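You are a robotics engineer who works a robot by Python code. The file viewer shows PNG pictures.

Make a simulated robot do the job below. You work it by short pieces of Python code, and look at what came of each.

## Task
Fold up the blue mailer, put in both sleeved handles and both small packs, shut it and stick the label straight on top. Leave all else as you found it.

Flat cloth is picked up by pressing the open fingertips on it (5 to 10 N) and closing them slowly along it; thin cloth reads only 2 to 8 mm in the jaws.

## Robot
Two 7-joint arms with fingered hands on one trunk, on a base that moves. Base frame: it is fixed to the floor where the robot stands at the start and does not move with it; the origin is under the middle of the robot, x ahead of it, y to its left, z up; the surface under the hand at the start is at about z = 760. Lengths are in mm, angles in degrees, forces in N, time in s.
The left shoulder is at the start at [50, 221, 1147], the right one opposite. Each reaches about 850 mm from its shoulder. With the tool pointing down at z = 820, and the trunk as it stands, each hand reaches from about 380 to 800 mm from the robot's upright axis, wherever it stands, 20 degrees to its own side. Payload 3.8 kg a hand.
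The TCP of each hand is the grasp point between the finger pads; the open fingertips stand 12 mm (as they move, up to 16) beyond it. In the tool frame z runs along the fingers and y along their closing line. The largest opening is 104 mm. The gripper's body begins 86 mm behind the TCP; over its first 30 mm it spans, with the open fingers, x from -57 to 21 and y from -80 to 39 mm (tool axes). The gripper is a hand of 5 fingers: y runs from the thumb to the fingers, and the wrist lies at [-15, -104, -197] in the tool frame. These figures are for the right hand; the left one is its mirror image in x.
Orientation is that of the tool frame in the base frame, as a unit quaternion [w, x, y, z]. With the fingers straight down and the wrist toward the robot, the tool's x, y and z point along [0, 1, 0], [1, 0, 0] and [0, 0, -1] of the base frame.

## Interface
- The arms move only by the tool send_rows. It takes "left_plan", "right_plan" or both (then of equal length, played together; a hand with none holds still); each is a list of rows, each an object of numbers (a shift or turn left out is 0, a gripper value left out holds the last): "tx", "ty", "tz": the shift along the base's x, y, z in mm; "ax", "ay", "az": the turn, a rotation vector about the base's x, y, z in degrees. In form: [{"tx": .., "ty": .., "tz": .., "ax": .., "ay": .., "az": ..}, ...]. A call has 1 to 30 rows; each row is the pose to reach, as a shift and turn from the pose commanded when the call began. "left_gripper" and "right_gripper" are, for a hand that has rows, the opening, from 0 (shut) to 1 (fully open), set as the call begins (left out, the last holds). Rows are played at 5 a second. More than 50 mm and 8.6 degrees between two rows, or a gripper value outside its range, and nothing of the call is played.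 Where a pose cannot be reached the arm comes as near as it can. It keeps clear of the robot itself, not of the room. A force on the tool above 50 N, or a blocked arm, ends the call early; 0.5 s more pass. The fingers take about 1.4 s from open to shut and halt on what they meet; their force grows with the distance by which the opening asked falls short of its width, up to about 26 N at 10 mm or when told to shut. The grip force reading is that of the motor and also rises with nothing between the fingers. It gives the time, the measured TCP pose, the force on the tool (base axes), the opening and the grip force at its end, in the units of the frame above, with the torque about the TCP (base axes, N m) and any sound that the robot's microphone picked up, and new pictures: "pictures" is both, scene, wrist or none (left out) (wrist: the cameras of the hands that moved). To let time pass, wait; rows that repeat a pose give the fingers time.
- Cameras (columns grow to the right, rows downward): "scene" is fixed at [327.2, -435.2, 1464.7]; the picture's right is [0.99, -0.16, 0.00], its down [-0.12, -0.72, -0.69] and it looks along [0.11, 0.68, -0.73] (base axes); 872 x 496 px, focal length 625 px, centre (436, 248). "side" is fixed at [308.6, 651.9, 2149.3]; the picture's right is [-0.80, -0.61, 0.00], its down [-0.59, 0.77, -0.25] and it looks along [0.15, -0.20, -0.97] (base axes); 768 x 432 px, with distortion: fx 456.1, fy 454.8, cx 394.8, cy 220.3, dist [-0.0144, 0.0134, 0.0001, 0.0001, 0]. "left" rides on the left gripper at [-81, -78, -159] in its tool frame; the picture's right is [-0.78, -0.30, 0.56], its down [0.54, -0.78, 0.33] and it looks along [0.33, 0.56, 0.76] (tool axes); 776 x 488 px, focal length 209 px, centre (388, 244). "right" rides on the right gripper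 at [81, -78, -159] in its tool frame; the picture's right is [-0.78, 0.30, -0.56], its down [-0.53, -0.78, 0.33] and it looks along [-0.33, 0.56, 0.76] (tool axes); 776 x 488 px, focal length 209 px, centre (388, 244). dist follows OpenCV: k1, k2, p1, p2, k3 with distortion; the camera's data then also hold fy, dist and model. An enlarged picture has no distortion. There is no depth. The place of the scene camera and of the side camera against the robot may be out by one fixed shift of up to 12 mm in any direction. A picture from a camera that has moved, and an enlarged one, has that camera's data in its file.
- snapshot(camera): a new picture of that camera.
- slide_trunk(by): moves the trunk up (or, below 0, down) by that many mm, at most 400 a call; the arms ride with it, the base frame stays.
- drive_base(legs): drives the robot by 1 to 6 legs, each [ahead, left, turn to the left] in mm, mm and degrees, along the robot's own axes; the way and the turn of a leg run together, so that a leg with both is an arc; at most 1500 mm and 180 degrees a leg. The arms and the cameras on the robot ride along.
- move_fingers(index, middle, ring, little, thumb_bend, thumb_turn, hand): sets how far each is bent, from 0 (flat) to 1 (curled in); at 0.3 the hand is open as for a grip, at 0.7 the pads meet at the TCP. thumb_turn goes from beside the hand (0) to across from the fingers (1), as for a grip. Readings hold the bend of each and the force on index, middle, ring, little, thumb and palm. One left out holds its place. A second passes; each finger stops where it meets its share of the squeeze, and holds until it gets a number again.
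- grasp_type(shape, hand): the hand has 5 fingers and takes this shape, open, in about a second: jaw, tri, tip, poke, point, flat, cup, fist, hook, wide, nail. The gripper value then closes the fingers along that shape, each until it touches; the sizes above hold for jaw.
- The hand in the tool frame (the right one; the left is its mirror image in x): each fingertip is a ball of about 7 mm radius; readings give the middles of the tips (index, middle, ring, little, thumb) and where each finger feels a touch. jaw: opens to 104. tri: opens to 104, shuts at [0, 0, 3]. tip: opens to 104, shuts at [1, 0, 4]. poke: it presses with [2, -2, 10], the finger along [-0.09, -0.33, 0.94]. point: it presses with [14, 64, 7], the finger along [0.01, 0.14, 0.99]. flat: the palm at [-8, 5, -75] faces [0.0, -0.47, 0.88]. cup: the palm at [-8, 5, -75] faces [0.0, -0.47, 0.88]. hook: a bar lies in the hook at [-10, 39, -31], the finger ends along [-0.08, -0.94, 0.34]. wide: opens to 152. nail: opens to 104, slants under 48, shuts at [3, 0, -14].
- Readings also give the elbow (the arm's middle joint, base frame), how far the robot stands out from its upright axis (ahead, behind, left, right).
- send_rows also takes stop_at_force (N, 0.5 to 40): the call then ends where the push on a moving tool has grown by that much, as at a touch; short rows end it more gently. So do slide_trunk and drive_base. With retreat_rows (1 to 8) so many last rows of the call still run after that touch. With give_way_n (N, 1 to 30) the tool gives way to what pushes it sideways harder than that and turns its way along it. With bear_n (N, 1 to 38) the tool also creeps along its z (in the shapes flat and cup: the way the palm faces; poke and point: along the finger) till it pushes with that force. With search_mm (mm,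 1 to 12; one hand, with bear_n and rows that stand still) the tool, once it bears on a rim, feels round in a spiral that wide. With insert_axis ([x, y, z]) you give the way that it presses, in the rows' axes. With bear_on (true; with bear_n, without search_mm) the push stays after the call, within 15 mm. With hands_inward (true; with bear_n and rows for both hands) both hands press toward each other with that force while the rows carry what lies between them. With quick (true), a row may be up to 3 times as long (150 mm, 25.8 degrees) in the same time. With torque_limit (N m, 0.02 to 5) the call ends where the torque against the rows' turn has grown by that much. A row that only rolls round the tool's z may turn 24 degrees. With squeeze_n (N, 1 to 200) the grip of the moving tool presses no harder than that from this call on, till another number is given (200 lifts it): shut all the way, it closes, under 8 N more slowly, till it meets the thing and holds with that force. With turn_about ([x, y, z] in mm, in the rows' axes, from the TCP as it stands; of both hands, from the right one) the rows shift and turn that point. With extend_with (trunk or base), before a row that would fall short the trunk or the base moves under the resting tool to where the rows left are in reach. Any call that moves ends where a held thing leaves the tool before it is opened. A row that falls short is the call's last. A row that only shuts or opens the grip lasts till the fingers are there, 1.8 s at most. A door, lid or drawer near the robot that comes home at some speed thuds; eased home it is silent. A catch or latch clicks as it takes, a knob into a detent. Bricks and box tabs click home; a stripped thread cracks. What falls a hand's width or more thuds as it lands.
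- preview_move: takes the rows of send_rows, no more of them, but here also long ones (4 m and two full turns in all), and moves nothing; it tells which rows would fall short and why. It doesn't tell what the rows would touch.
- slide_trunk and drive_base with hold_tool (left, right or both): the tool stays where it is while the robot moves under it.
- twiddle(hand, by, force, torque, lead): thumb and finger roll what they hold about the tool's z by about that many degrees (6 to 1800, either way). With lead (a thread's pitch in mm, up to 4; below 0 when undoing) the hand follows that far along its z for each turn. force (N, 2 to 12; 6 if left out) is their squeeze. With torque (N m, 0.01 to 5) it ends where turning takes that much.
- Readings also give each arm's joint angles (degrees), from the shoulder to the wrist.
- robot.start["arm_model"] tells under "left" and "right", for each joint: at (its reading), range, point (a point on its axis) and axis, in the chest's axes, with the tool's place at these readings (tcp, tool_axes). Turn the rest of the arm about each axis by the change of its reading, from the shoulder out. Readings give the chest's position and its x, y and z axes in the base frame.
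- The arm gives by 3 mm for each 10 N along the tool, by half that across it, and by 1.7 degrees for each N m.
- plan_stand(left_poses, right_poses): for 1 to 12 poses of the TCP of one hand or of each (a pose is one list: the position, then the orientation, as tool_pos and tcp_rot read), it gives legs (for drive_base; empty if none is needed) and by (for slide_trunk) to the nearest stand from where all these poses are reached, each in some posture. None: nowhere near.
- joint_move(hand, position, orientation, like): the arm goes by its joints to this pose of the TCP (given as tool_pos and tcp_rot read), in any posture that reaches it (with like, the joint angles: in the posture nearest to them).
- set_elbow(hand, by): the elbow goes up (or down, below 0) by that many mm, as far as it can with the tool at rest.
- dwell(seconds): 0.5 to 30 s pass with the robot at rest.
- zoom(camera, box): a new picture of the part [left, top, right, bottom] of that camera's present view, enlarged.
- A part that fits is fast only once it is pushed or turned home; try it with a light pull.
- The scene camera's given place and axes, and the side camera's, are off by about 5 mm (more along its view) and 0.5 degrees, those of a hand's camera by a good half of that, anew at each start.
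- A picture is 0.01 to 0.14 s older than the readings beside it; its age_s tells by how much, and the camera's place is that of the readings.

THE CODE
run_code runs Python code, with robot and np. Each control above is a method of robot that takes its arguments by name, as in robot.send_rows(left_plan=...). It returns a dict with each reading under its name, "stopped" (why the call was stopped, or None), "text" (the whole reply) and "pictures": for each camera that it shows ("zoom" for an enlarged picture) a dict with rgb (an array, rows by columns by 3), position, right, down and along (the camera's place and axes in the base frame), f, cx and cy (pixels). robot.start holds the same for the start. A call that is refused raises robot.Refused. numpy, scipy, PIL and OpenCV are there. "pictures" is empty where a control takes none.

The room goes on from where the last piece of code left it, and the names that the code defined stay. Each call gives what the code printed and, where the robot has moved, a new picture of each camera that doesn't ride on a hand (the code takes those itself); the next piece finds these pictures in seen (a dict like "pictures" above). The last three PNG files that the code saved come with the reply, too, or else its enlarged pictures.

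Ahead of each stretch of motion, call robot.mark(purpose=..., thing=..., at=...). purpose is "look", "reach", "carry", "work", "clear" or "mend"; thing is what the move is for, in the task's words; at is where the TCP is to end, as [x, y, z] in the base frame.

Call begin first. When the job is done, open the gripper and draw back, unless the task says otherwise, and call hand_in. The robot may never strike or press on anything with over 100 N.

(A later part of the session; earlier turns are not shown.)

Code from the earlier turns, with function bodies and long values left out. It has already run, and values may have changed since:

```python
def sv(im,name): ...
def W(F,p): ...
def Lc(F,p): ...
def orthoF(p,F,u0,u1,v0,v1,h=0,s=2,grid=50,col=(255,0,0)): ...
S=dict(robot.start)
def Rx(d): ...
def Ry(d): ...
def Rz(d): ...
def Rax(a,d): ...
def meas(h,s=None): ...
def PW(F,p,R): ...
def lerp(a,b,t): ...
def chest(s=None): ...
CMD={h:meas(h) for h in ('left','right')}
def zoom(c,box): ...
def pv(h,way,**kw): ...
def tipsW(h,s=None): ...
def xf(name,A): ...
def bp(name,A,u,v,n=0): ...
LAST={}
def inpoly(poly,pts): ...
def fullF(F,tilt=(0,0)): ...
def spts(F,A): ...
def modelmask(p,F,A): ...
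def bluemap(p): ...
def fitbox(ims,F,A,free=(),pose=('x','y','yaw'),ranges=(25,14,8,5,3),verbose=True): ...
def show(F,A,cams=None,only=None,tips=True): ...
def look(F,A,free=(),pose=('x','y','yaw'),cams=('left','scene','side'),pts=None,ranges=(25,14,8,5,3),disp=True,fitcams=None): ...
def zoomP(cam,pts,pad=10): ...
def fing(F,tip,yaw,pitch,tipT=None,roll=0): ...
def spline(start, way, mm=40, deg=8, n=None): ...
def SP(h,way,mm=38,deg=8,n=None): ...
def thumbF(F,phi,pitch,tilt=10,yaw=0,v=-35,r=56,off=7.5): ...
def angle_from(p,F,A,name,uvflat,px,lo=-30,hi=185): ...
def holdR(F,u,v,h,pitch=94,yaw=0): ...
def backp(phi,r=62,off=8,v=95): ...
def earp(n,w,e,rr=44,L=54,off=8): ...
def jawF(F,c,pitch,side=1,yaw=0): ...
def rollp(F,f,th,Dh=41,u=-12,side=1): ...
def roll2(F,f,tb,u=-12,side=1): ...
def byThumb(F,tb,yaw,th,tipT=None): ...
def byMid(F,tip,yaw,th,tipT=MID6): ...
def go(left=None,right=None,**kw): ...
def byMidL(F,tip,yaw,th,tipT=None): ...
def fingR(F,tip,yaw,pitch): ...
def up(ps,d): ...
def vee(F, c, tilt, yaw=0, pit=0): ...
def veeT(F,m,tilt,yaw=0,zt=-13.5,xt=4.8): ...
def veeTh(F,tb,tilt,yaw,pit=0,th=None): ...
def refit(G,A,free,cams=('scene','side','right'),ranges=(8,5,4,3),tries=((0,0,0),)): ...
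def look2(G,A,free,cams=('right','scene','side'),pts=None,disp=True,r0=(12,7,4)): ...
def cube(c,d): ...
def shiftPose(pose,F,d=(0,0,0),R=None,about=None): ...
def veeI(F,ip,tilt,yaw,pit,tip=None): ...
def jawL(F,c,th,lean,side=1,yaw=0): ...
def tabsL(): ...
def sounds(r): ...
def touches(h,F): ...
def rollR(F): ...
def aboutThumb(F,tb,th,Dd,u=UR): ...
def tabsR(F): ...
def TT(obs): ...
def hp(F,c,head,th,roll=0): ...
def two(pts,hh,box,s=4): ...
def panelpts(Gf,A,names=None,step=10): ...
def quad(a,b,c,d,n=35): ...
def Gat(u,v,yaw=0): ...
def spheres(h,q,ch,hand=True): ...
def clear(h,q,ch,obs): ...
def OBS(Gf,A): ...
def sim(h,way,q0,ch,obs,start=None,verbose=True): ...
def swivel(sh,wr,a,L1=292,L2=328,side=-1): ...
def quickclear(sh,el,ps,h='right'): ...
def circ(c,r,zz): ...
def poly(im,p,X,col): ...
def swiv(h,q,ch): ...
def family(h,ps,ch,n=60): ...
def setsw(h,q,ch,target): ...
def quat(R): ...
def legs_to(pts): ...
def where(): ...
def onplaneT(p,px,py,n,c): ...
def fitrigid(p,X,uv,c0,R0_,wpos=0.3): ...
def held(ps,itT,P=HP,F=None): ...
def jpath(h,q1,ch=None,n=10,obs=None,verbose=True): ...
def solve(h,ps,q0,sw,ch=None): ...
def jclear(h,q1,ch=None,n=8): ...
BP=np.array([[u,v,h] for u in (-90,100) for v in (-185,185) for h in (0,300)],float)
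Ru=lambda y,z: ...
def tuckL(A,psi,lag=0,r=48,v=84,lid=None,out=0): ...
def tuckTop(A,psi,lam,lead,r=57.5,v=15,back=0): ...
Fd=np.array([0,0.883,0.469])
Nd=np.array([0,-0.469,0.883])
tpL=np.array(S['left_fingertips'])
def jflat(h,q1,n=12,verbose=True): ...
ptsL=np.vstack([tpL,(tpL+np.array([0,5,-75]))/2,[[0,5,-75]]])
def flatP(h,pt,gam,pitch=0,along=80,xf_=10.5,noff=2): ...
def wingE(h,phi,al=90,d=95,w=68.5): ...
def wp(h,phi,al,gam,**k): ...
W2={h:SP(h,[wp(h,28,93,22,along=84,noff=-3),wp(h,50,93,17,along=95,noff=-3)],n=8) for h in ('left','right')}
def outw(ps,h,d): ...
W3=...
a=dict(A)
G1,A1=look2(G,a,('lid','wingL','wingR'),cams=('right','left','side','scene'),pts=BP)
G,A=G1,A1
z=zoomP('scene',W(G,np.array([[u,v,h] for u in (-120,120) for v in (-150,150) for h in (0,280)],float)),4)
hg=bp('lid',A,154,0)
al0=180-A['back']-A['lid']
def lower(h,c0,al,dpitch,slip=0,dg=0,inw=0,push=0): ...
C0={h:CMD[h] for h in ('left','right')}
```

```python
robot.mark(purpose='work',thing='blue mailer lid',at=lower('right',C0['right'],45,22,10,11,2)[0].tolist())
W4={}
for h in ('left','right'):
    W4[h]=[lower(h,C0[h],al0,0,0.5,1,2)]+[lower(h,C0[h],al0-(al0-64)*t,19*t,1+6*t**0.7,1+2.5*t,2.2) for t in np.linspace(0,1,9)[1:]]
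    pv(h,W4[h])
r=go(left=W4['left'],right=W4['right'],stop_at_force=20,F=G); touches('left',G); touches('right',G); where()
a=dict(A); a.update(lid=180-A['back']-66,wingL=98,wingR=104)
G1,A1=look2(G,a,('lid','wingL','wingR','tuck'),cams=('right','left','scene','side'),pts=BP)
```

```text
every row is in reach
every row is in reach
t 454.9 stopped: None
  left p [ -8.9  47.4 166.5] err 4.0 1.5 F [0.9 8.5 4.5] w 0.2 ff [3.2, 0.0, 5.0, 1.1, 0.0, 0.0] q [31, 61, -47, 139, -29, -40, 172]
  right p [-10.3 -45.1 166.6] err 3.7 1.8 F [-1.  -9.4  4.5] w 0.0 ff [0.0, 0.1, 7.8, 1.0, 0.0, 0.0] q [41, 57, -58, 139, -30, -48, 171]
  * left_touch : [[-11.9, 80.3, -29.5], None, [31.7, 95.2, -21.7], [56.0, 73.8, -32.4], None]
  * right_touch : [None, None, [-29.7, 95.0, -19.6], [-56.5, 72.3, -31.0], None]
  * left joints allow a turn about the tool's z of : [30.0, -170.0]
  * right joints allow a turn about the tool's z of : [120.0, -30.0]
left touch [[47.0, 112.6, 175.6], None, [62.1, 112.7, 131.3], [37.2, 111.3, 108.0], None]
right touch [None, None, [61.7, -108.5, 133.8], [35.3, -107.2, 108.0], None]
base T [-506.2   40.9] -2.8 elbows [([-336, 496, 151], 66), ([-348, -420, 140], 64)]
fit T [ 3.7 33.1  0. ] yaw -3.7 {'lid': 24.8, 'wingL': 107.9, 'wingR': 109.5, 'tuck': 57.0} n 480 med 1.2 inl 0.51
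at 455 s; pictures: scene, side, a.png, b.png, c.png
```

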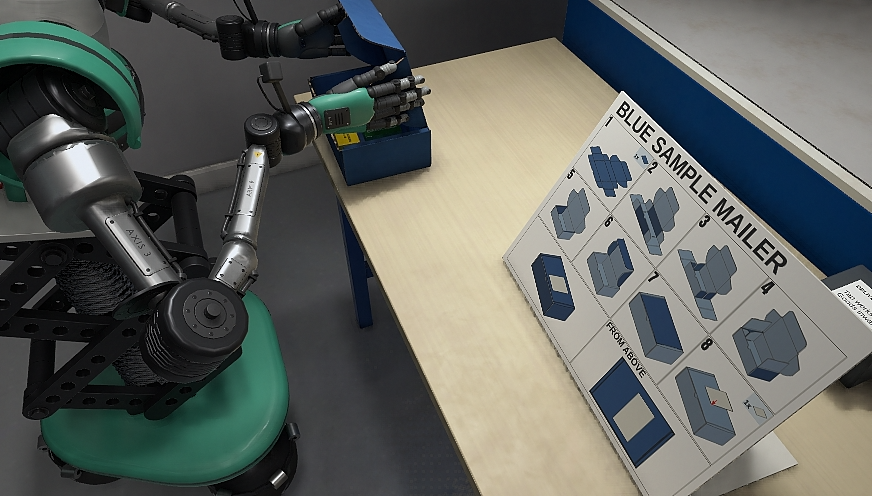

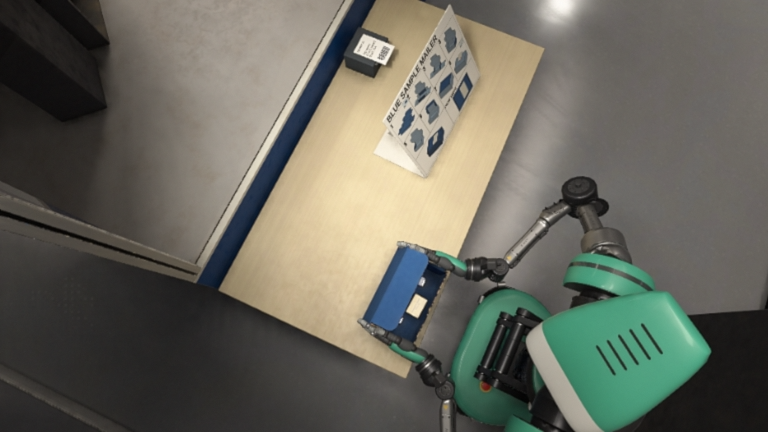

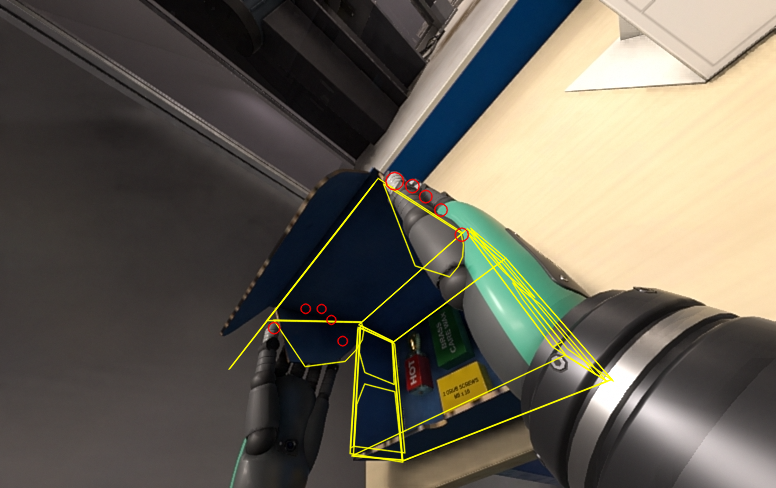

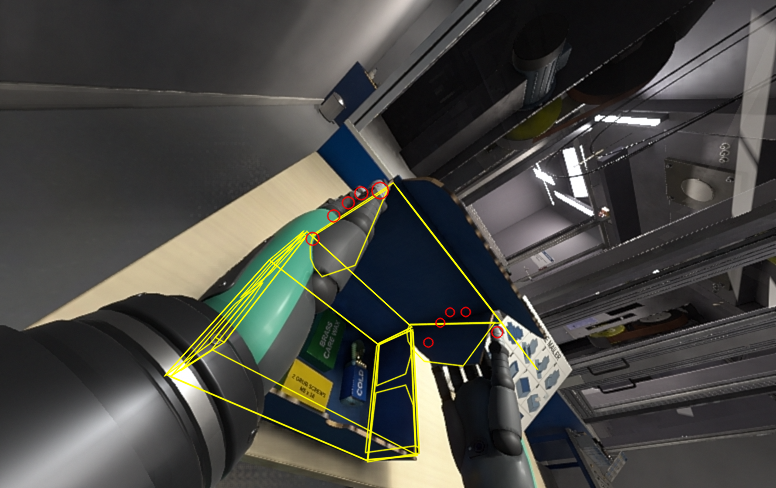

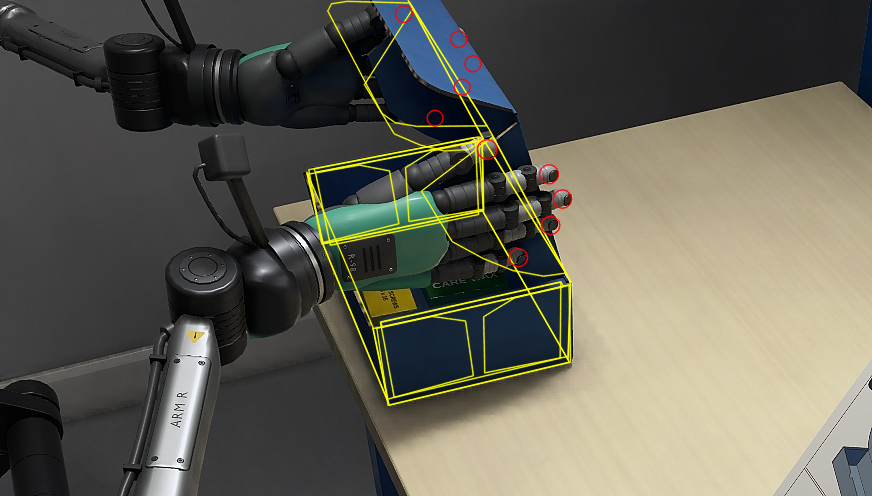

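```python
best=None
for l0 in (8,13,18):
    a=dict(A); a.update(lid=l0,wingL=105,wingR=110,tuck=54)
    g,a=fitbox([LAST[c] for c in ('right','left','scene','side')],G,a,('lid','tuck','wingL','wingR'),('x','y','yaw'),(8,5,3))
a=dict(A); a.update(lid=14,wingL=105,wingR=110,tuck=54)
G1,A1=fitbox([LAST[c] for c in ('right','left','scene','side')],G,a,('lid','tuck','wingL','wingR'),('x','y','yaw'),(8,5,3))
show(G1,A1,['right','scene'])
z=zoom('scene',[290,30,470,200]); sv(z['rgb'],'c.png')
print(S['left_ft_torque'],S['right_ft_torque'])
```

```text
fit T [ 3.6 33.5  0. ] yaw -3.7 {'lid': 16.0, 'tuck': 55.4, 'wingL': 96.2, 'wingR': 94.7} n 711 med 0.97 inl 0.53
fit T [ 3.6 33.5  0. ] yaw -3.7 {'lid': 16.0, 'tuck': 55.4, 'wingL': 95.5, 'wingR': 95.2} n 723 med 1.21 inl 0.5
fit T [ 3.6 33.5  0. ] yaw -3.7 {'lid': 16.1, 'tuck': 55.3, 'wingL': 89.0, 'wingR': 94.4} n 721 med 1.16 inl 0.51
fit T [ 3.6 33.5  0. ] yaw -3.7 {'lid': 16.0, 'tuck': 55.4, 'wingL': 95.9, 'wingR': 94.8} n 721 med 1.23 inl 0.49
[0.56, -0.23, 0.49] [-0.53, -0.32, -0.56]
at 455 s; pictures: a.png, b.png, c.png
```

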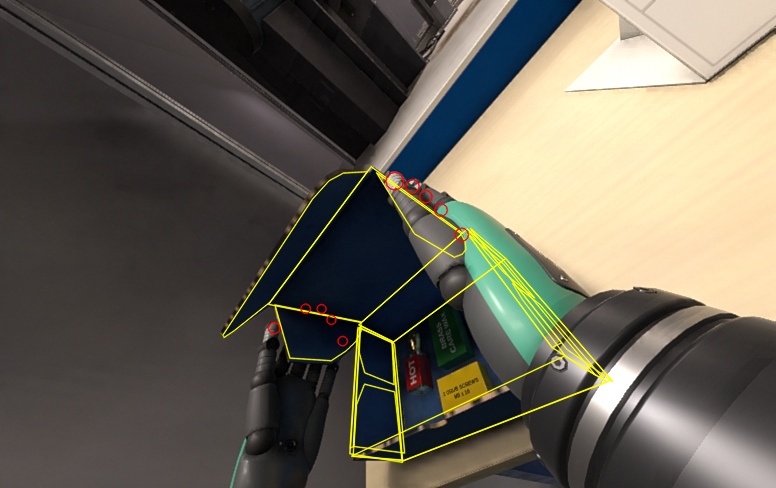

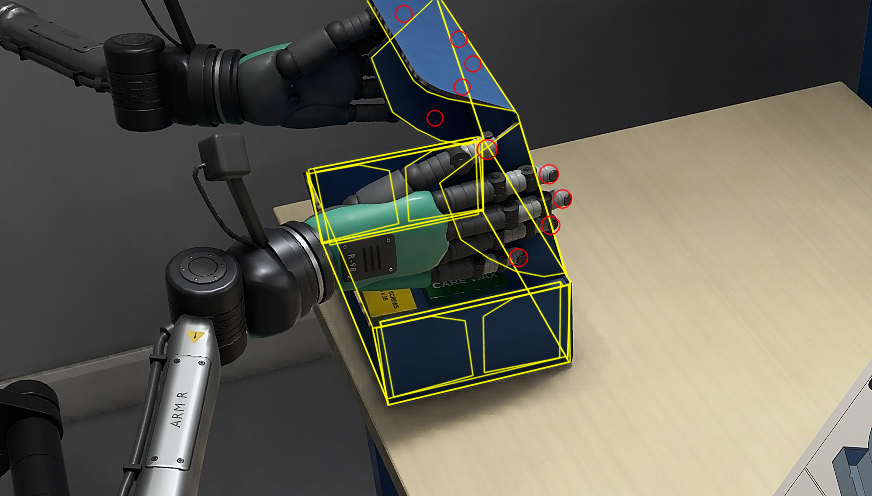

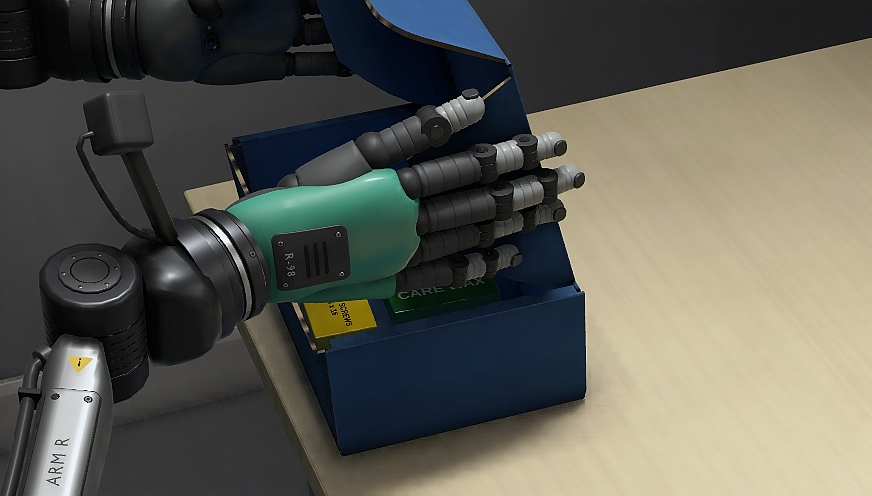

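```python
G,A=G1,A1; hg=bp('lid',A,154,0); al0=180-A['back']-A['lid']; print(al0)
C0={h:CMD[h] for h in ('left','right')}; W5={}
for h in ('left','right'):
    W5[h]=[lower(h,C0[h],al0-(al0-46)*t,-2*t,0.5*t,7*t**1.5,1.0*min(1,3*t)) for t in np.linspace(0,1,10)[1:]]
    pv(h,W5[h]); print(Lc(G,W5[h][-1][0]+np.array(S[h+'_fingertips'])@W5[h][-1][1].T).round().tolist())
r=go(left=W5['left'],right=W5['right'],stop_at_force=15,F=G); touches('left',G); touches('right',G); where()
def refit(a,free,cams=('right','left','scene','side'),alts=None,disp=('right','scene','side')):
    for c in cams: LAST[c]=zoomP(c,W(G,BP2),10)
    ims=[LAST[c] for c in cams]
    for al in (alts or [{}]):
        b=dict(a); b.update(al); g,b=fitbox(ims,G,b,free,('x','y','yaw'),(12,8,5,3))
    show(g,b,list(disp)); return g,b
BP2=np.array([[u,v,h] for u in (-110,100) for v in (-140,140) for h in (0,240)],float)
a=dict(A); a.update(lid=180-A['back']-52,wingL=92,wingR=92)
G1,A1=refit(a,('lid','tuck'),alts=[{'lid':34},{'lid':46},{}])
```

```text
76.65841348826544
every row is in reach
[[46.0, 107.0, 151.0], [55.0, 104.0, 127.0], [43.0, 106.0, 108.0], [16.0, 109.0, 86.0], [3.0, 112.0, 184.0]]
every row is in reach
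[[48.0, -110.0, 153.0], [57.0, -107.0, 129.0], [46.0, -109.0, 110.0], [18.0, -111.0, 87.0], [4.0, -117.0, 186.0]]
t 457.8 stopped: None
  left p [-35.9  51.  147.8] err 3.5 2.0 F [-0.1  9.5  3.1] w 95.8 ff [0.0, 1.7, 7.5, 0.0, 0.0, 0.0] q [11, 61, -28, 141, -25, -26, 164]
  right p [-34.9 -56.6 151. ] err 4.8 1.8 F [ 1.2 -8.3  3.3] w 96.1 ff [0.0, 1.7, 6.8, 0.1, 0.0, 0.1] q [22, 58, -41, 141, -26, -34, 164]
  * left_touch : [None, [13.5, 96.7, -20.5], [32.4, 95.4, -20.4], None, None]
  * right_touch : [None, [-13.6, 97.8, -21.1], [-32.0, 97.1, -21.0], None, None]
  * left joints allow a turn about the tool's z of : [360.0, -170.0]
  * right joints allow a turn about the tool's z of : [170.0, -20.0]
left touch [None, [43.6, 108.1, 128.4], [41.1, 107.4, 109.6], None, None]
right touch [None, [46.5, -113.1, 131.2], [44.5, -112.8, 112.9], None, None]
base T [-506.2   41. ] -2.8 elbows [([-386, 509, 144], 63), ([-401, -423, 127], 60)]
fit T [ 3.6 33.   0. ] yaw -3.0 {'lid': 33.6, 'tuck': 53.1} n 751 med 0.89 inl 0.56
fit T [ 3.2 28.6  0. ] yaw -2.9 {'lid': 40.7, 'tuck': 797.4} n 630 med 0.92 inl 0.55
fit T [ 3.2 28.6  0. ] yaw -2.9 {'lid': 40.7, 'tuck': 77.5} n 632 med 0.9 inl 0.55
at 458 s; pictures: scene, side, a.png, b.png, c.png
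```

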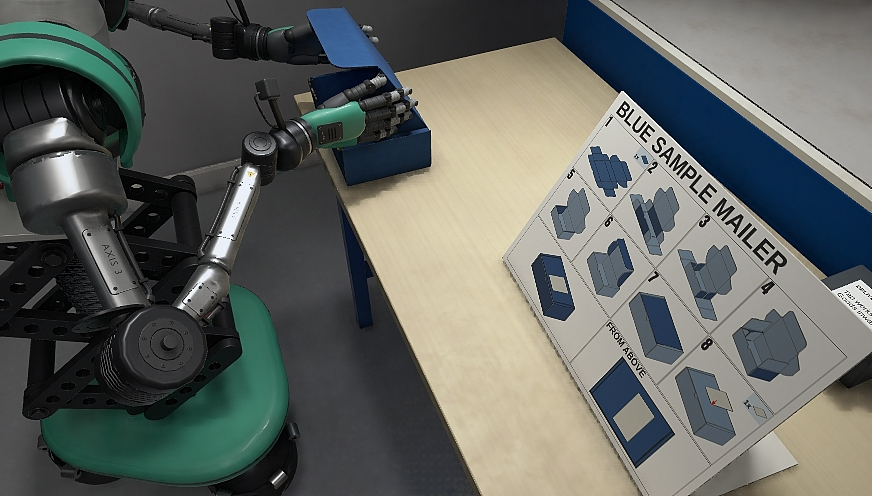

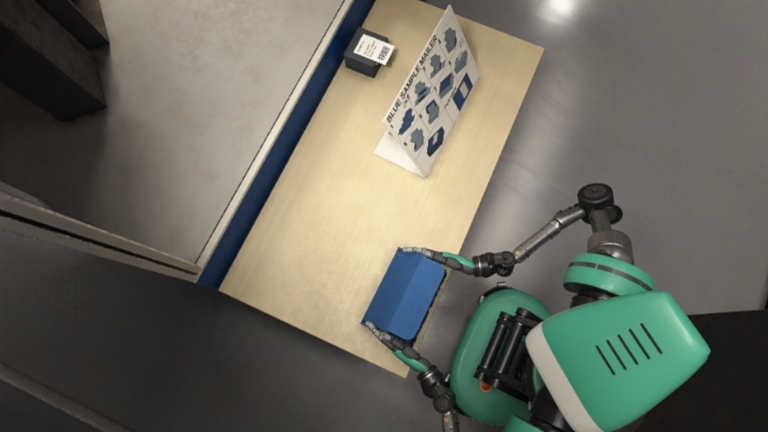

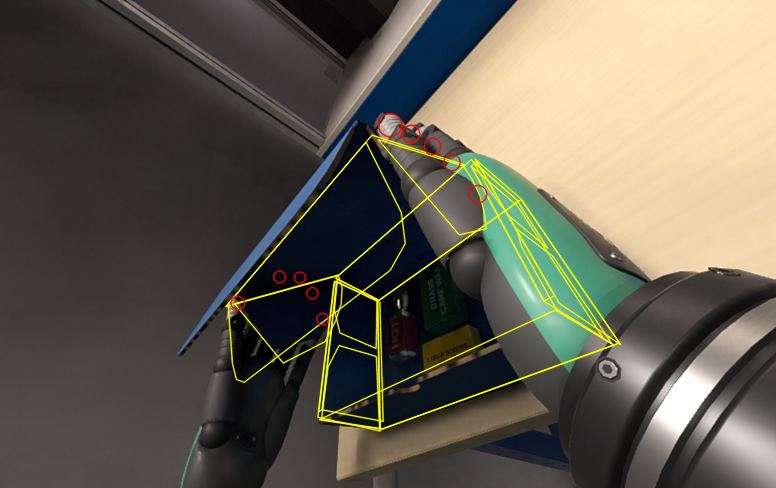

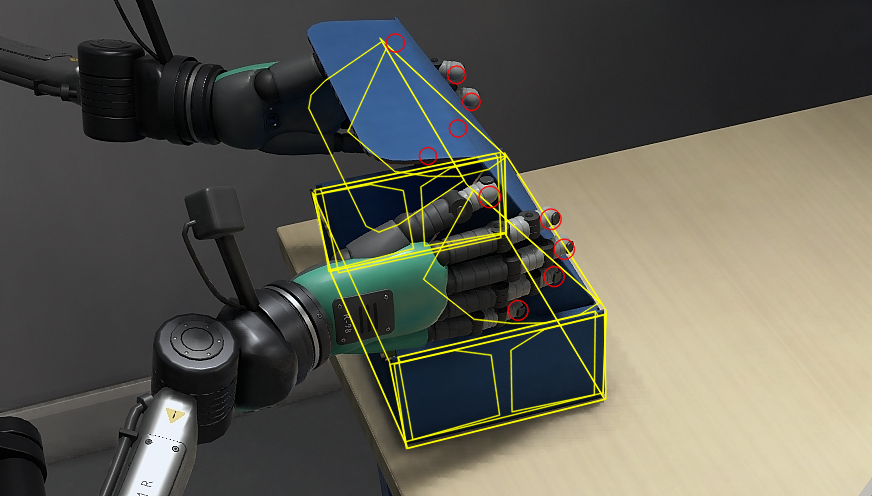

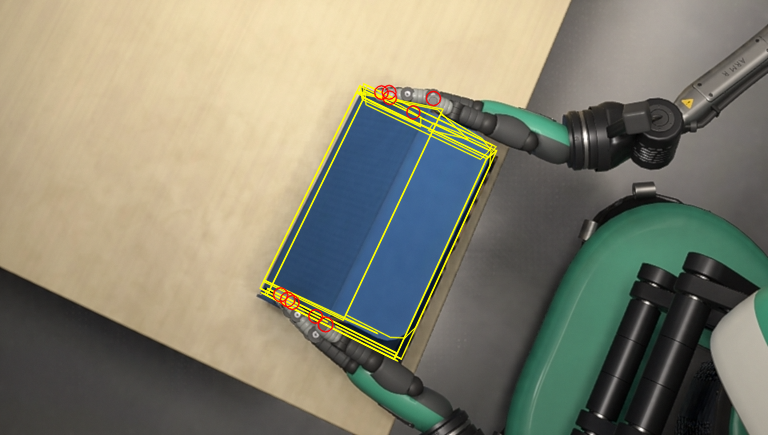

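```python
a=dict(A); a.update(lid=33.6,tuck=53,wingL=95,wingR=95)
G1,A1=fitbox([LAST[c] for c in ('right','left','scene','side')],G,a,('lid','tuck'),('x','y','yaw'),(8,5,3)); G,A=G1,A1
hg=bp('lid',A,154,0); al0=180-A['back']-A['lid']; print(al0)
ed=np.array([-np.cos(np.radians(al0)),0,np.sin(np.radians(al0))]); en=np.array([ed[2],0,-ed[0]])
C0={h:CMD[h] for h in ('left','right')}; W6={}
for h in ('left','right'):
    s=1 if h=='right' else -1
    pm,Rm=meas(h); piv=Lc(G,pm+Rm@np.array(S[h+'_touch'][1]))
    W6[h]=[shiftPose(C0[h],G,d=(-en*1.5*t),R=Rax(ed,s*27*t),about=piv) for t in np.linspace(0,1,6)[1:]]
    pv(h,W6[h]); tp=Lc(G,W6[h][-1][0]+np.array(S[h+'_fingertips'])@W6[h][-1][1].T)
    print(h,'now d,n,v',[(round((p-hg)@ed),round((p-hg)@en),round(p[1])) for p in Lc(G,tipsW(h))]); print('   then',[(round((p-hg)@ed),round((p-hg)@en),round(p[1]),round(p[2])) for p in tp])
```

```text
fit T [ 3.6 32.9  0. ] yaw -2.9 {'lid': 33.6, 'tuck': 53.1} n 741 med 0.99 inl 0.56
59.06569794080907
every row is in reach
left now d,n,v [(83, 9, 111), (57, 5, 110), (46, -17, 112), (42, -50, 114), (132, -13, 116)]
   then [(79, 5, 100, 149), (54, 1, 100, 125), (43, -18, 112, 106), (40, -46, 129, 89), (129, -10, 115, 184)]
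every row is in reach
right now d,n,v [(86, 10, -114), (60, 4, -115), (49, -13, -117), (45, -48, -118), (135, -12, -121)]
   then [(81, 4, -103, 150), (56, -1, -106, 125), (44, -16, -116, 108), (41, -46, -132, 90), (130, -10, -120, 185)]
at 458 s; pictures: scene, side
```

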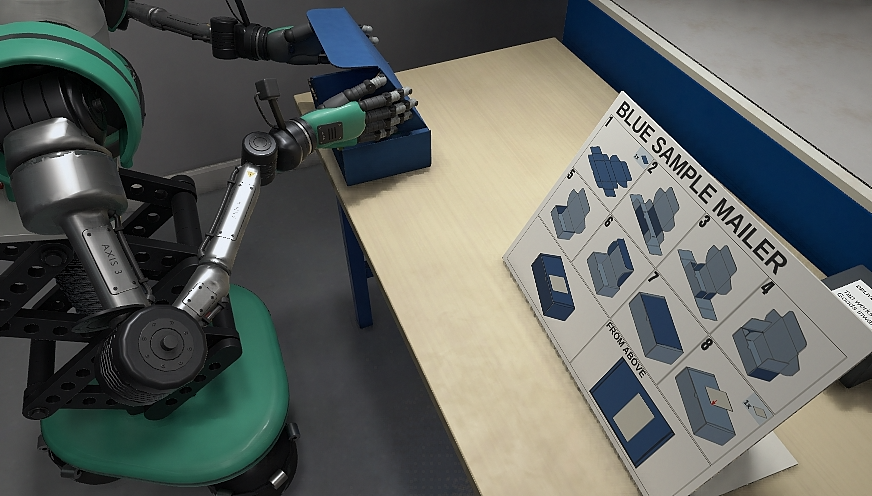

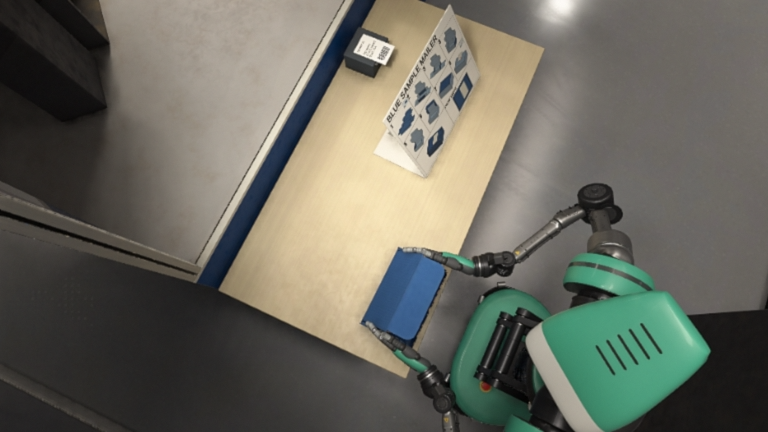

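```python
PV={}
for h in ('left','right'):
    pm,Rm=meas(h); PV[h]=Lc(G,pm+Rm@np.array(S[h+'_touch'][1]))
def hooked(h,rot,dal,slip=0,inw=0):
    s=1 if h=='right' else -1; piv=PV[h]; rel=piv-hg; rel[1]=0; d=np.linalg.norm(rel); a0=np.arctan2(rel[2],-rel[0]); a=a0-np.radians(dal)
    dd=hg+(d-slip)*np.array([-np.cos(a),0,np.sin(a)])-piv; dd[1]=s*inw
    return shiftPose(C0[h],G,d=dd,R=Rax(ed,s*rot),about=piv)
W6={h:[hooked(h,5.5,0),hooked(h,11,0),hooked(h,16.5,0),hooked(h,22,1),hooked(h,27,3),hooked(h,28,6,0.5),hooked(h,28,9,1)] for h in ('left','right')}
for h in W6: pv(h,W6[h])
r=go(left=W6['left'],right=W6['right'],stop_at_force=15,F=G); touches('left',G); touches('right',G); where()
a=dict(A); G1,A1=refit(a,('lid','tuck'),alts=[{'lid':48},{'lid':34},{'lid':41}])
```

```text
every row is in reach
every row is in reach
t 460.8 stopped: None
  left p [-57.6  83.1 131.5] err 2.3 1.3 F [0.3 7.3 2. ] w 95.8 ff [0.0, 2.2, 5.1, 0.0, 0.0, 0.1] q [55, 86, -65, 132, -6, 6, 158]
  right p [-59.  -87.7 134.1] err 4.3 1.2 F [-0.3 -5.3  2.3] w 96.1 ff [0.0, 1.3, 5.2, 0.0, 0.1, 0.0] q [64, 82, -74, 134, 13, -1, 139]
  * left_touch : [None, [13.4, 96.3, -21.6], [32.2, 97.1, -19.2], None, None]
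  * right_touch : [None, [-12.5, 96.2, -21.9], [-31.6, 97.2, -18.4], None, None]
  * left joints allow a turn about the tool's z of : [0.0, 0.0]
  * right joints allow a turn about the tool's z of : [0.0, 0.0]
left touch [None, [38.7, 106.0, 120.8], [38.8, 108.8, 102.0], None, None]
right touch [None, [37.2, -111.0, 124.4], [37.4, -112.9, 105.0], None, None]
base T [-506.2   40.9] -2.8 elbows [([-360, 544, 271], 95), ([-386, -476, 262], 92)]
fit T [ 4.4 33.3  0. ] yaw -3.2 {'lid': 46.3, 'tuck': 49.2} n 713 med 0.84 inl 0.58
fit T [ 4.5 33.4  0. ] yaw -3.2 {'lid': 45.0, 'tuck': 20.0} n 624 med 0.7 inl 0.61
fit T [ 4.5 33.3  0. ] yaw -3.2 {'lid': 46.3, 'tuck': 49.3} n 714 med 0.83 inl 0.58
at 461 s; pictures: scene, side, a.png, b.png, c.png
```

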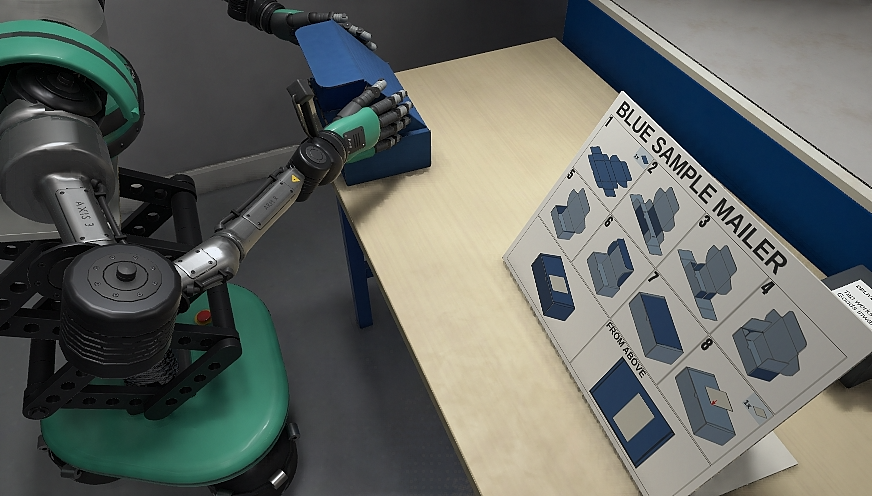

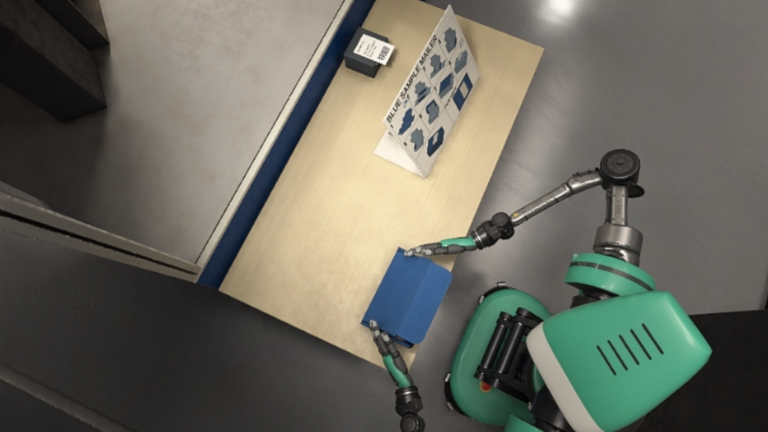

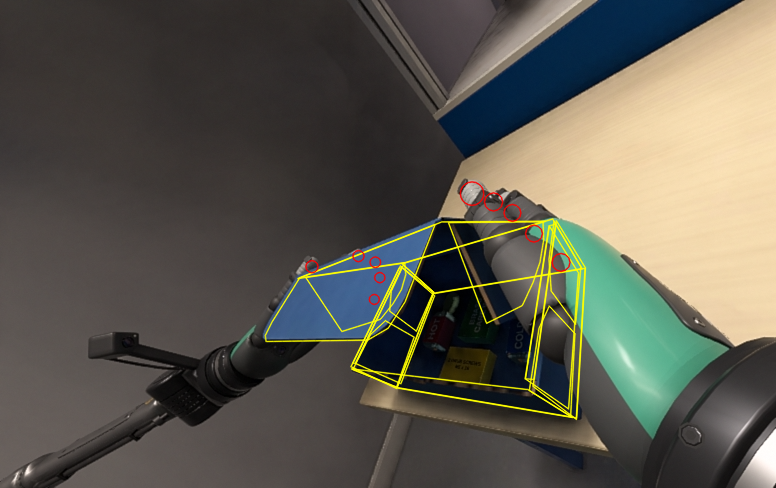

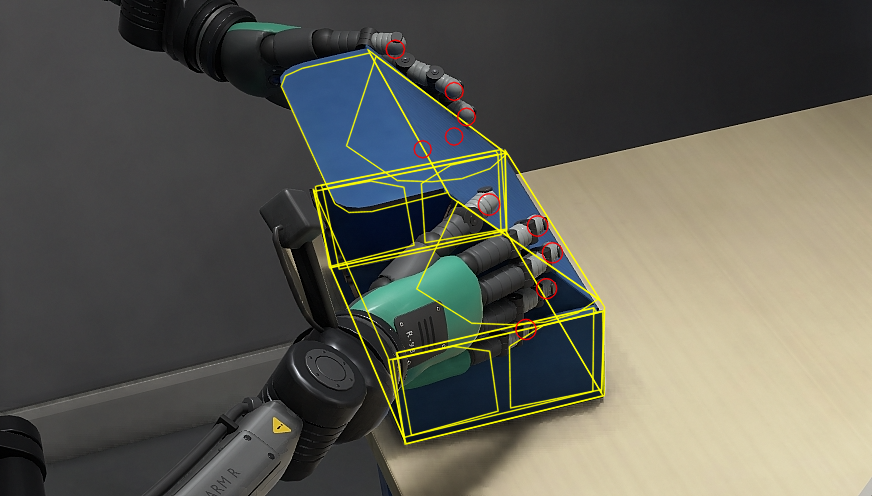

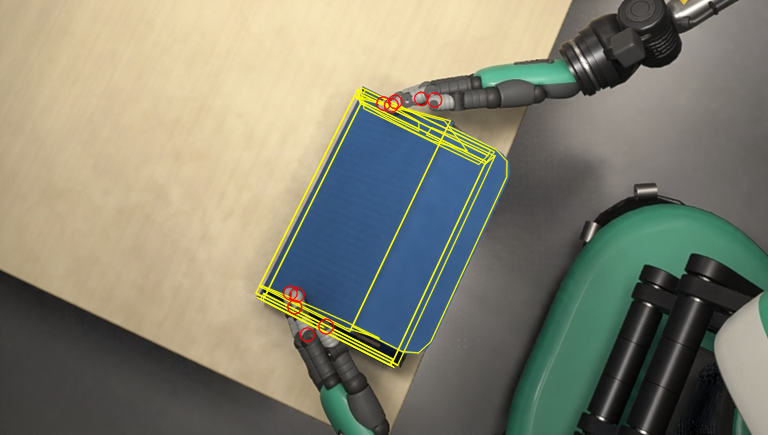

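```python
G,A=G1,A1; A['wingL']=A['wingR']=90; ob=OBS(G,A); ch=chest(); hg=bp('lid',A,154,0); al0=180-A['back']-A['lid']
ed=np.array([-np.cos(np.radians(al0)),0,np.sin(np.radians(al0))]); en=np.array([ed[2],0,-ed[0]])
def tipP(h,pt,gam,pitch,roll=0):
    s=1 if h=='right' else -1
    f=np.array([1.,0,0]); n=np.array([0,s,0.]); x=np.cross(f,n)
    R=Rz(s*gam)@Ry(pitch)@Rx(-s*roll)@np.column_stack([x,f,n])@np.column_stack([[1,0,0],Fd,Nd]).T
    return PW(G,np.array(pt,float)-R@np.array([-s*10.5,107.5,-19.7]),R)
print(Lc(G,tipsW('left')).round())
c0=CMD['left']
wl=[shiftPose(c0,G,d=en*10+[0,14,0]),tipP('left',[92,135,135],52,22),tipP('left',[112,70,88],82,43),tipP('left',[101,12,50],91,50),tipP('left',[88,12,50],91,50)]
o=sim('left',wl,S['left_joint angles'],ch,ob); pv('left',wl)
print([round(ob['box'].query(ps[0]+ptsL@ps[1].T)[0].min()) for ps in SP('left',wl[:-1])]); print(Lc(G,wl[-1][0]+tpL@wl[-1][1].T).round())
# V grip of the right hand
def lidpt(al,d,off,v=0):
    a=np.radians(al); return hg+d*np.array([-np.cos(a),0,np.sin(a)])+off*np.array([np.sin(a),0,np.cos(a)])+[0,v,0]
def tuckpt(al,psi,r,off,v=0):
    a=np.radians(al-psi); return lidpt(al,149.5,0,v)+r*np.array([-np.cos(a),0,np.sin(a)])+off*np.array([np.sin(a),0,np.cos(a)])
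def vgrip(al,psi,span=80,r=45,v=25,offT=8.5,offF=8.5,head=0):
    t=tuckpt(al,psi,r,offT,v); ds=np.linspace(149,20,400); d=ds[np.argmin([abs(np.linalg.norm(lidpt(al,x,offF,v)-t)-span) for x in ds])]; f=lidpt(al,d,offF,v)
    el=np.degrees(np.arctan2(f[2]-t[2],f[0]-t[0])); ps=hp(G,(t+f)/2,head,90-el)
    return (ps[0]-ps[1][:,2]*3.5,ps[1]),round(d),round(90-el)
for a_ in ((50,50),(44,62),(38,80),(34,98),(33,108),(22,106)):
    ps,d,th=vgrip(*a_); print(a_,Lc(G,ps[0]).round(),d,th,'tip',tuckpt(*a_,71.5,0).round())
print(bp('front',A,-153,0))
```

```text
[[ 38. 101. 146.]
 [ 46. 102. 122.]
 [ 37. 112. 102.]
 [ 15. 131.  86.]
 [ -1. 115. 181.]]
[ 63  87 -71 130  -6  10 160] err 0/0 elb [-362  546  276] {'box': (28, 'hb')}
[ 137   64 -145   97    8   53  170] err 13/13 elb [-270  508  355] {'box': (45, 'hb')}
[ 123   25 -145   53    6   88  170] err 24/24 elb [-145  355  364] {'box': (47, 'hb')}
[ 118   13 -145   45    3   90  170] err 27/27 elb [-126  295  345] {'box': (16, 'hb')}
[ 121   16 -145   52    2   87  170] err 27/27 elb [-130  306  357] {'box': (7, 'hb')}
left hand would fall short: row 2, 3, 4, 5 (row 2: joint 3, 7 at its end (1 is at the shoulder); short by 10.0 mm and 3.0 degrees; another posture of the arm reaches the last pose; with extend_with the robot looks for a place from which the rows are in reach)
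[17, 34, 45, 42, 36, 30, 25, 21, 19, 12]
[[ 81.   5.  76.]
 [ 78.  14.  52.]
 [ 80.  37.  46.]
 [ 84.  70.  51.]
 [ 85.   8. 132.]]
(50, 50) [-23.  25. 190.] 114 112 tip [-87.   0. 193.]
(44, 62) [-33.  25. 173.] 111 100 tip [-95.   0. 160.]
(38, 80) [-37.  25. 152.] 104 88 tip [-91.   0. 123.]
(34, 98) [-32.  25. 135.] 93 81 tip [-75.   0.  98.]
(33, 108) [-26.  25. 129.] 85 81 tip [-64.   0.  91.]
(22, 106) [-35.  25. 108.] 86 69 tip [-66.   0.  63.]
[-79.92938479   0.          77.42309415]
at 461 s; pictures: scene, side
```

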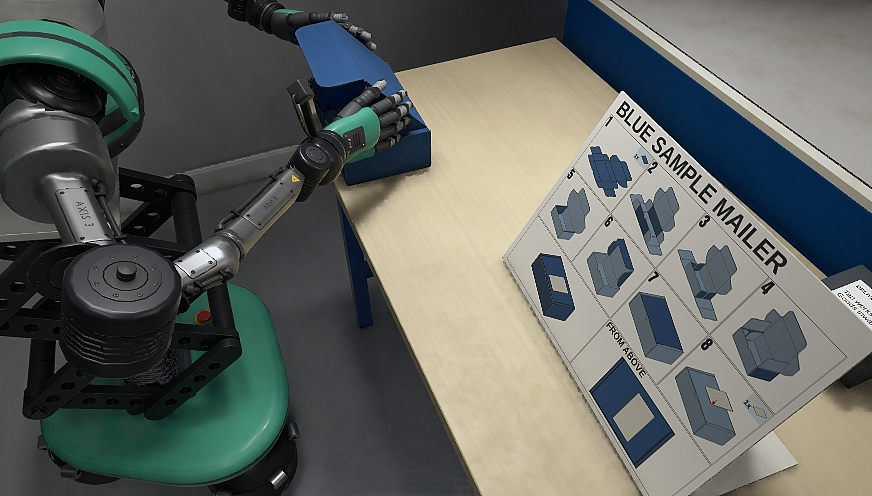

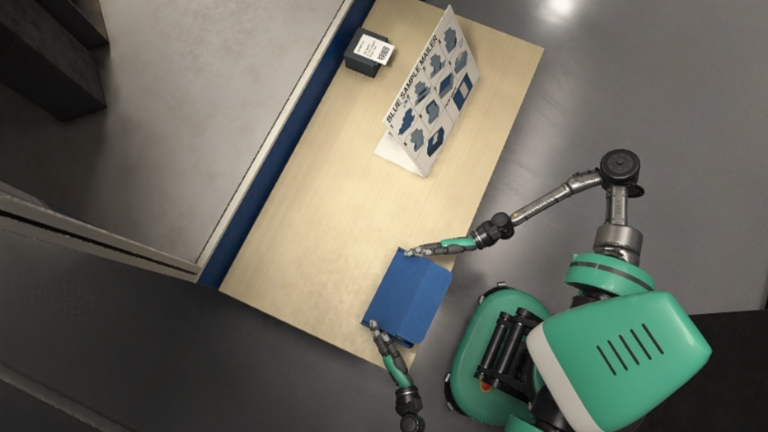

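```python
for gam,pit in ((58,5),(68,5),(68,15),(76,8)):
    wl=[shiftPose(c0,G,d=en*8+[0,16,0]),tipP('left',[80,140,100],45,pit*0.6),tipP('left',[103,118,64],gam-5,pit),tipP('left',[101,88,57],gam,pit),tipP('left',[88,88,57],gam,pit)]
    print(gam,pit); o=sim('left',wl,S['left_joint angles'],ch,ob,verbose=False); print(o[-1].round(),clear('left',o[-1],ch,ob)); pv('left',wl)
    print([round(ob['box'].query(ps[0]+ptsL@ps[1].T)[0].min()) for ps in SP('left',wl[:-1])]); print(Lc(G,wl[-1][0]+ptsL@wl[-1][1].T).round().tolist())
cR=CMD['right']; hov=vgrip(52,48,offT=25,offF=20,v=65)[0]
wr=[shiftPose(cR,G,d=en*22+[0,-6,0]),(W(G,[-45,-60,200]),lerp(cR,hov,0.5)[1]),hov]+[vgrip(*a_,v=65)[0] for a_ in ((50,50),(38,80),(33,108),(22,106))]
o=sim('right',wr,S['right_joint angles'],ch,ob); pv('right',wr)
```

```text
58 5
[ 79.  61. -93.  84.   1.  59. 154.] {'box': (25, 'hb'), 'stand': (533, 'hb'), 'disp': (856, 'hb'), 'table': (22, 'hb'), 'part': (424, 'hb')}
every row is in reach
[12, 26, 25, 9, 3]
[[75.0, 96.0, 80.0], [78.0, 85.0, 57.0], [73.0, 96.0, 36.0], [62.0, 120.0, 16.0], [57.0, 133.0, 118.0], [51.0, 141.0, 79.0], [53.0, 136.0, 67.0], [50.0, 141.0, 57.0], [45.0, 153.0, 47.0], [42.0, 160.0, 98.0], [28.0, 186.0, 78.0]]
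68 5
[ 82.  53. -95.  70.  -3.  75. 157.] {'box': (33, 'hb'), 'stand': (539, 'hb'), 'disp': (856, 'hb'), 'table': (22, 'hb'), 'part': (406, 'hb')}
every row is in reach
[12, 23, 23, 13, 11, 5]
[[77.0, 98.0, 80.0], [78.0, 87.0, 57.0], [75.0, 99.0, 36.0], [68.0, 124.0, 16.0], [65.0, 138.0, 118.0], [61.0, 146.0, 79.0], [62.0, 141.0, 67.0], [60.0, 147.0, 57.0], [57.0, 160.0, 47.0], [55.0, 167.0, 98.0], [46.0, 195.0, 78.0]]
68 15
[  94.   56. -105.   76.   -6.   70.  165.] {'box': (31, 'hb'), 'stand': (538, 'hb'), 'disp': (854, 'hb'), 'table': (42, 'hb'), 'part': (406, 'hb')}
every row is in reach
[12, 24, 24, 12, 11, 9]
[[78.0, 94.0, 82.0], [78.0, 87.0, 58.0], [74.0, 102.0, 39.0], [65.0, 130.0, 24.0], [69.0, 128.0, 126.0], [63.0, 142.0, 90.0], [63.0, 139.0, 78.0], [61.0, 146.0, 68.0], [57.0, 160.0, 61.0], [58.0, 159.0, 112.0], [48.0, 190.0, 97.0]]
76 8
[ 86.  46. -98.  57.  -6.  87. 159.] {'box': (37, 'hb'), 'stand': (541, 'hb'), 'disp': (854, 'hb'), 'table': (29, 'hb'), 'part': (371, 'wr')}
every row is in reach
[12, 23, 24, 18, 12, 12, 11]
[[79.0, 98.0, 81.0], [78.0, 89.0, 57.0], [76.0, 101.0, 37.0], [73.0, 129.0, 19.0], [73.0, 138.0, 120.0], [70.0, 148.0, 82.0], [69.0, 144.0, 71.0], [69.0, 150.0, 60.0], [67.0, 164.0, 51.0], [67.0, 168.0, 102.0], [61.0, 199.0, 84.0]]
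[  95   82 -103  132   24    2  133] err 0/0 elb [-378 -472  280] {'box': (26, 'hb')}
[ 126   61 -101  126   95  -50   80] err 0/0 elb [-290 -433  355] {'box': (3, 'hb')}
[125   9 -93  81  99 -90  73] err 0/0 elb [-161 -212  402] {'box': (33, 'hb')}
[124  10 -94  87  95 -88  77] err 0/0 elb [-160 -220  395] {'box': (43, 'hb')}
[125  13 -99 110  69 -84 100] err 0/0 elb [-163 -233  399] {'box': (4, 'hb')}
[ 123   12 -103  113   58  -85  106] err 0/0 elb [-157 -227  386] {'box': (-18, 'hb')}
[ 119    9 -107  118   43  -93  116] err 0/0 elb [-150 -213  365] {'box': (-30, 'hb')}
every row is in reach
at 461 s; pictures: scene, side
```

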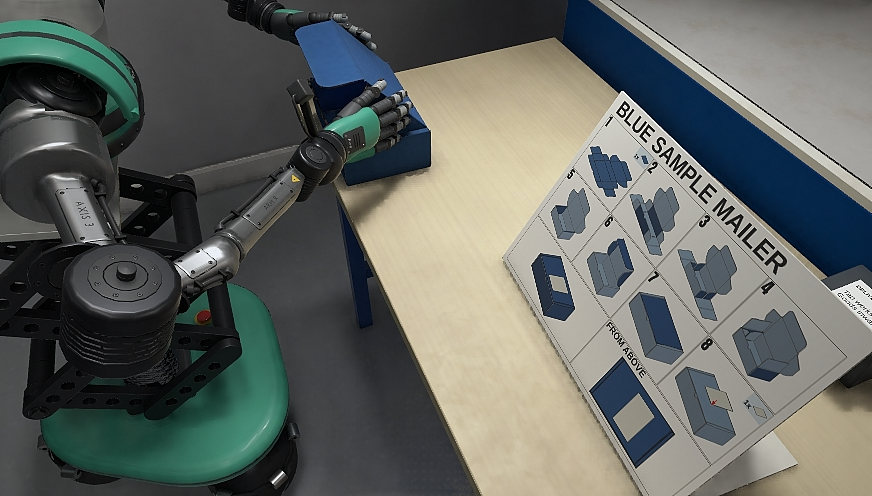

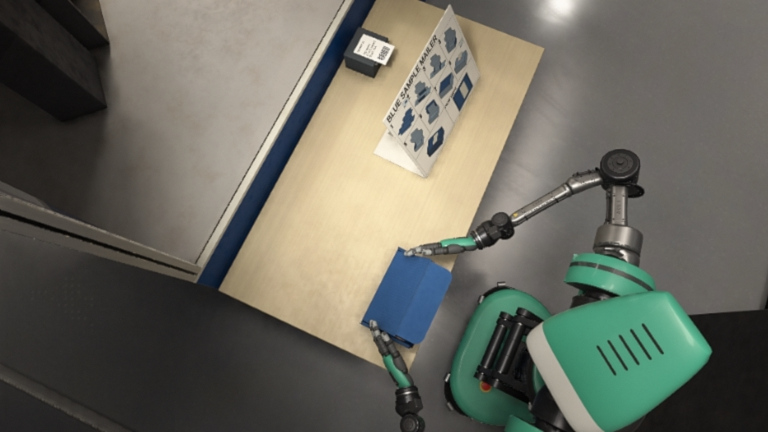

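```python
C0={h:CMD[h] for h in ('left','right')}
for h in ('left','right'):
    pm,Rm=meas(h); PV[h]=Lc(G,pm+Rm@np.array(S[h+'_touch'][1]))
W7={h:[hooked(h,0,x,0,0) for x in (2.5,5,7.5,10)] for h in ('left','right')}
cR=W7['right'][-1]
hov=vgrip(42,50,offT=32,offF=28,v=65)[0]
mid=(W(G,[-40,-105,190]),lerp(cR,hov,0.35)[1])
wr=W7['right']+spline(cR,[shiftPose(cR,G,d=[10,-14,16]),mid],30,8)
ptsR=np.vstack([np.array(S['right_fingertips']),(np.array(S['right_fingertips'])+np.array([0,5,-75]))/2,[[0,5,-75]]])
a=dict(A); a['lid']=180-A['back']-40; ob2=OBS(G,a)
print([round(ob2['box'].query(ps[0]+ptsR@ps[1].T)[0].min()) for ps in wr[3:]])
jt=np.array([[6,59,3],[-11,59,4],[-28,60,0],[-43,57,-19],[0,-60,2],[0,-60,-40]],float); print(Lc(G,mid[0]+jt@mid[1].T).round().tolist(), ob2['box'].query(mid[0]+jt@mid[1].T)[0].round())
wl=W7['left']+[W7['left'][-1]]*(len(wr)-4)
pv('right',wr); pv('left',wl)
```

```text
[5, 20, 27, 40, 53, 64]
[[19.0, -96.0, 187.0], [18.0, -107.0, 173.0], [18.0, -121.0, 163.0], [17.0, -145.0, 165.0], [-100.0, -106.0, 194.0], [-96.0, -138.0, 222.0]] [44. 33. 28. 43. 31. 66.]
every row is in reach
every row is in reach
at 461 s; pictures: scene, side
```

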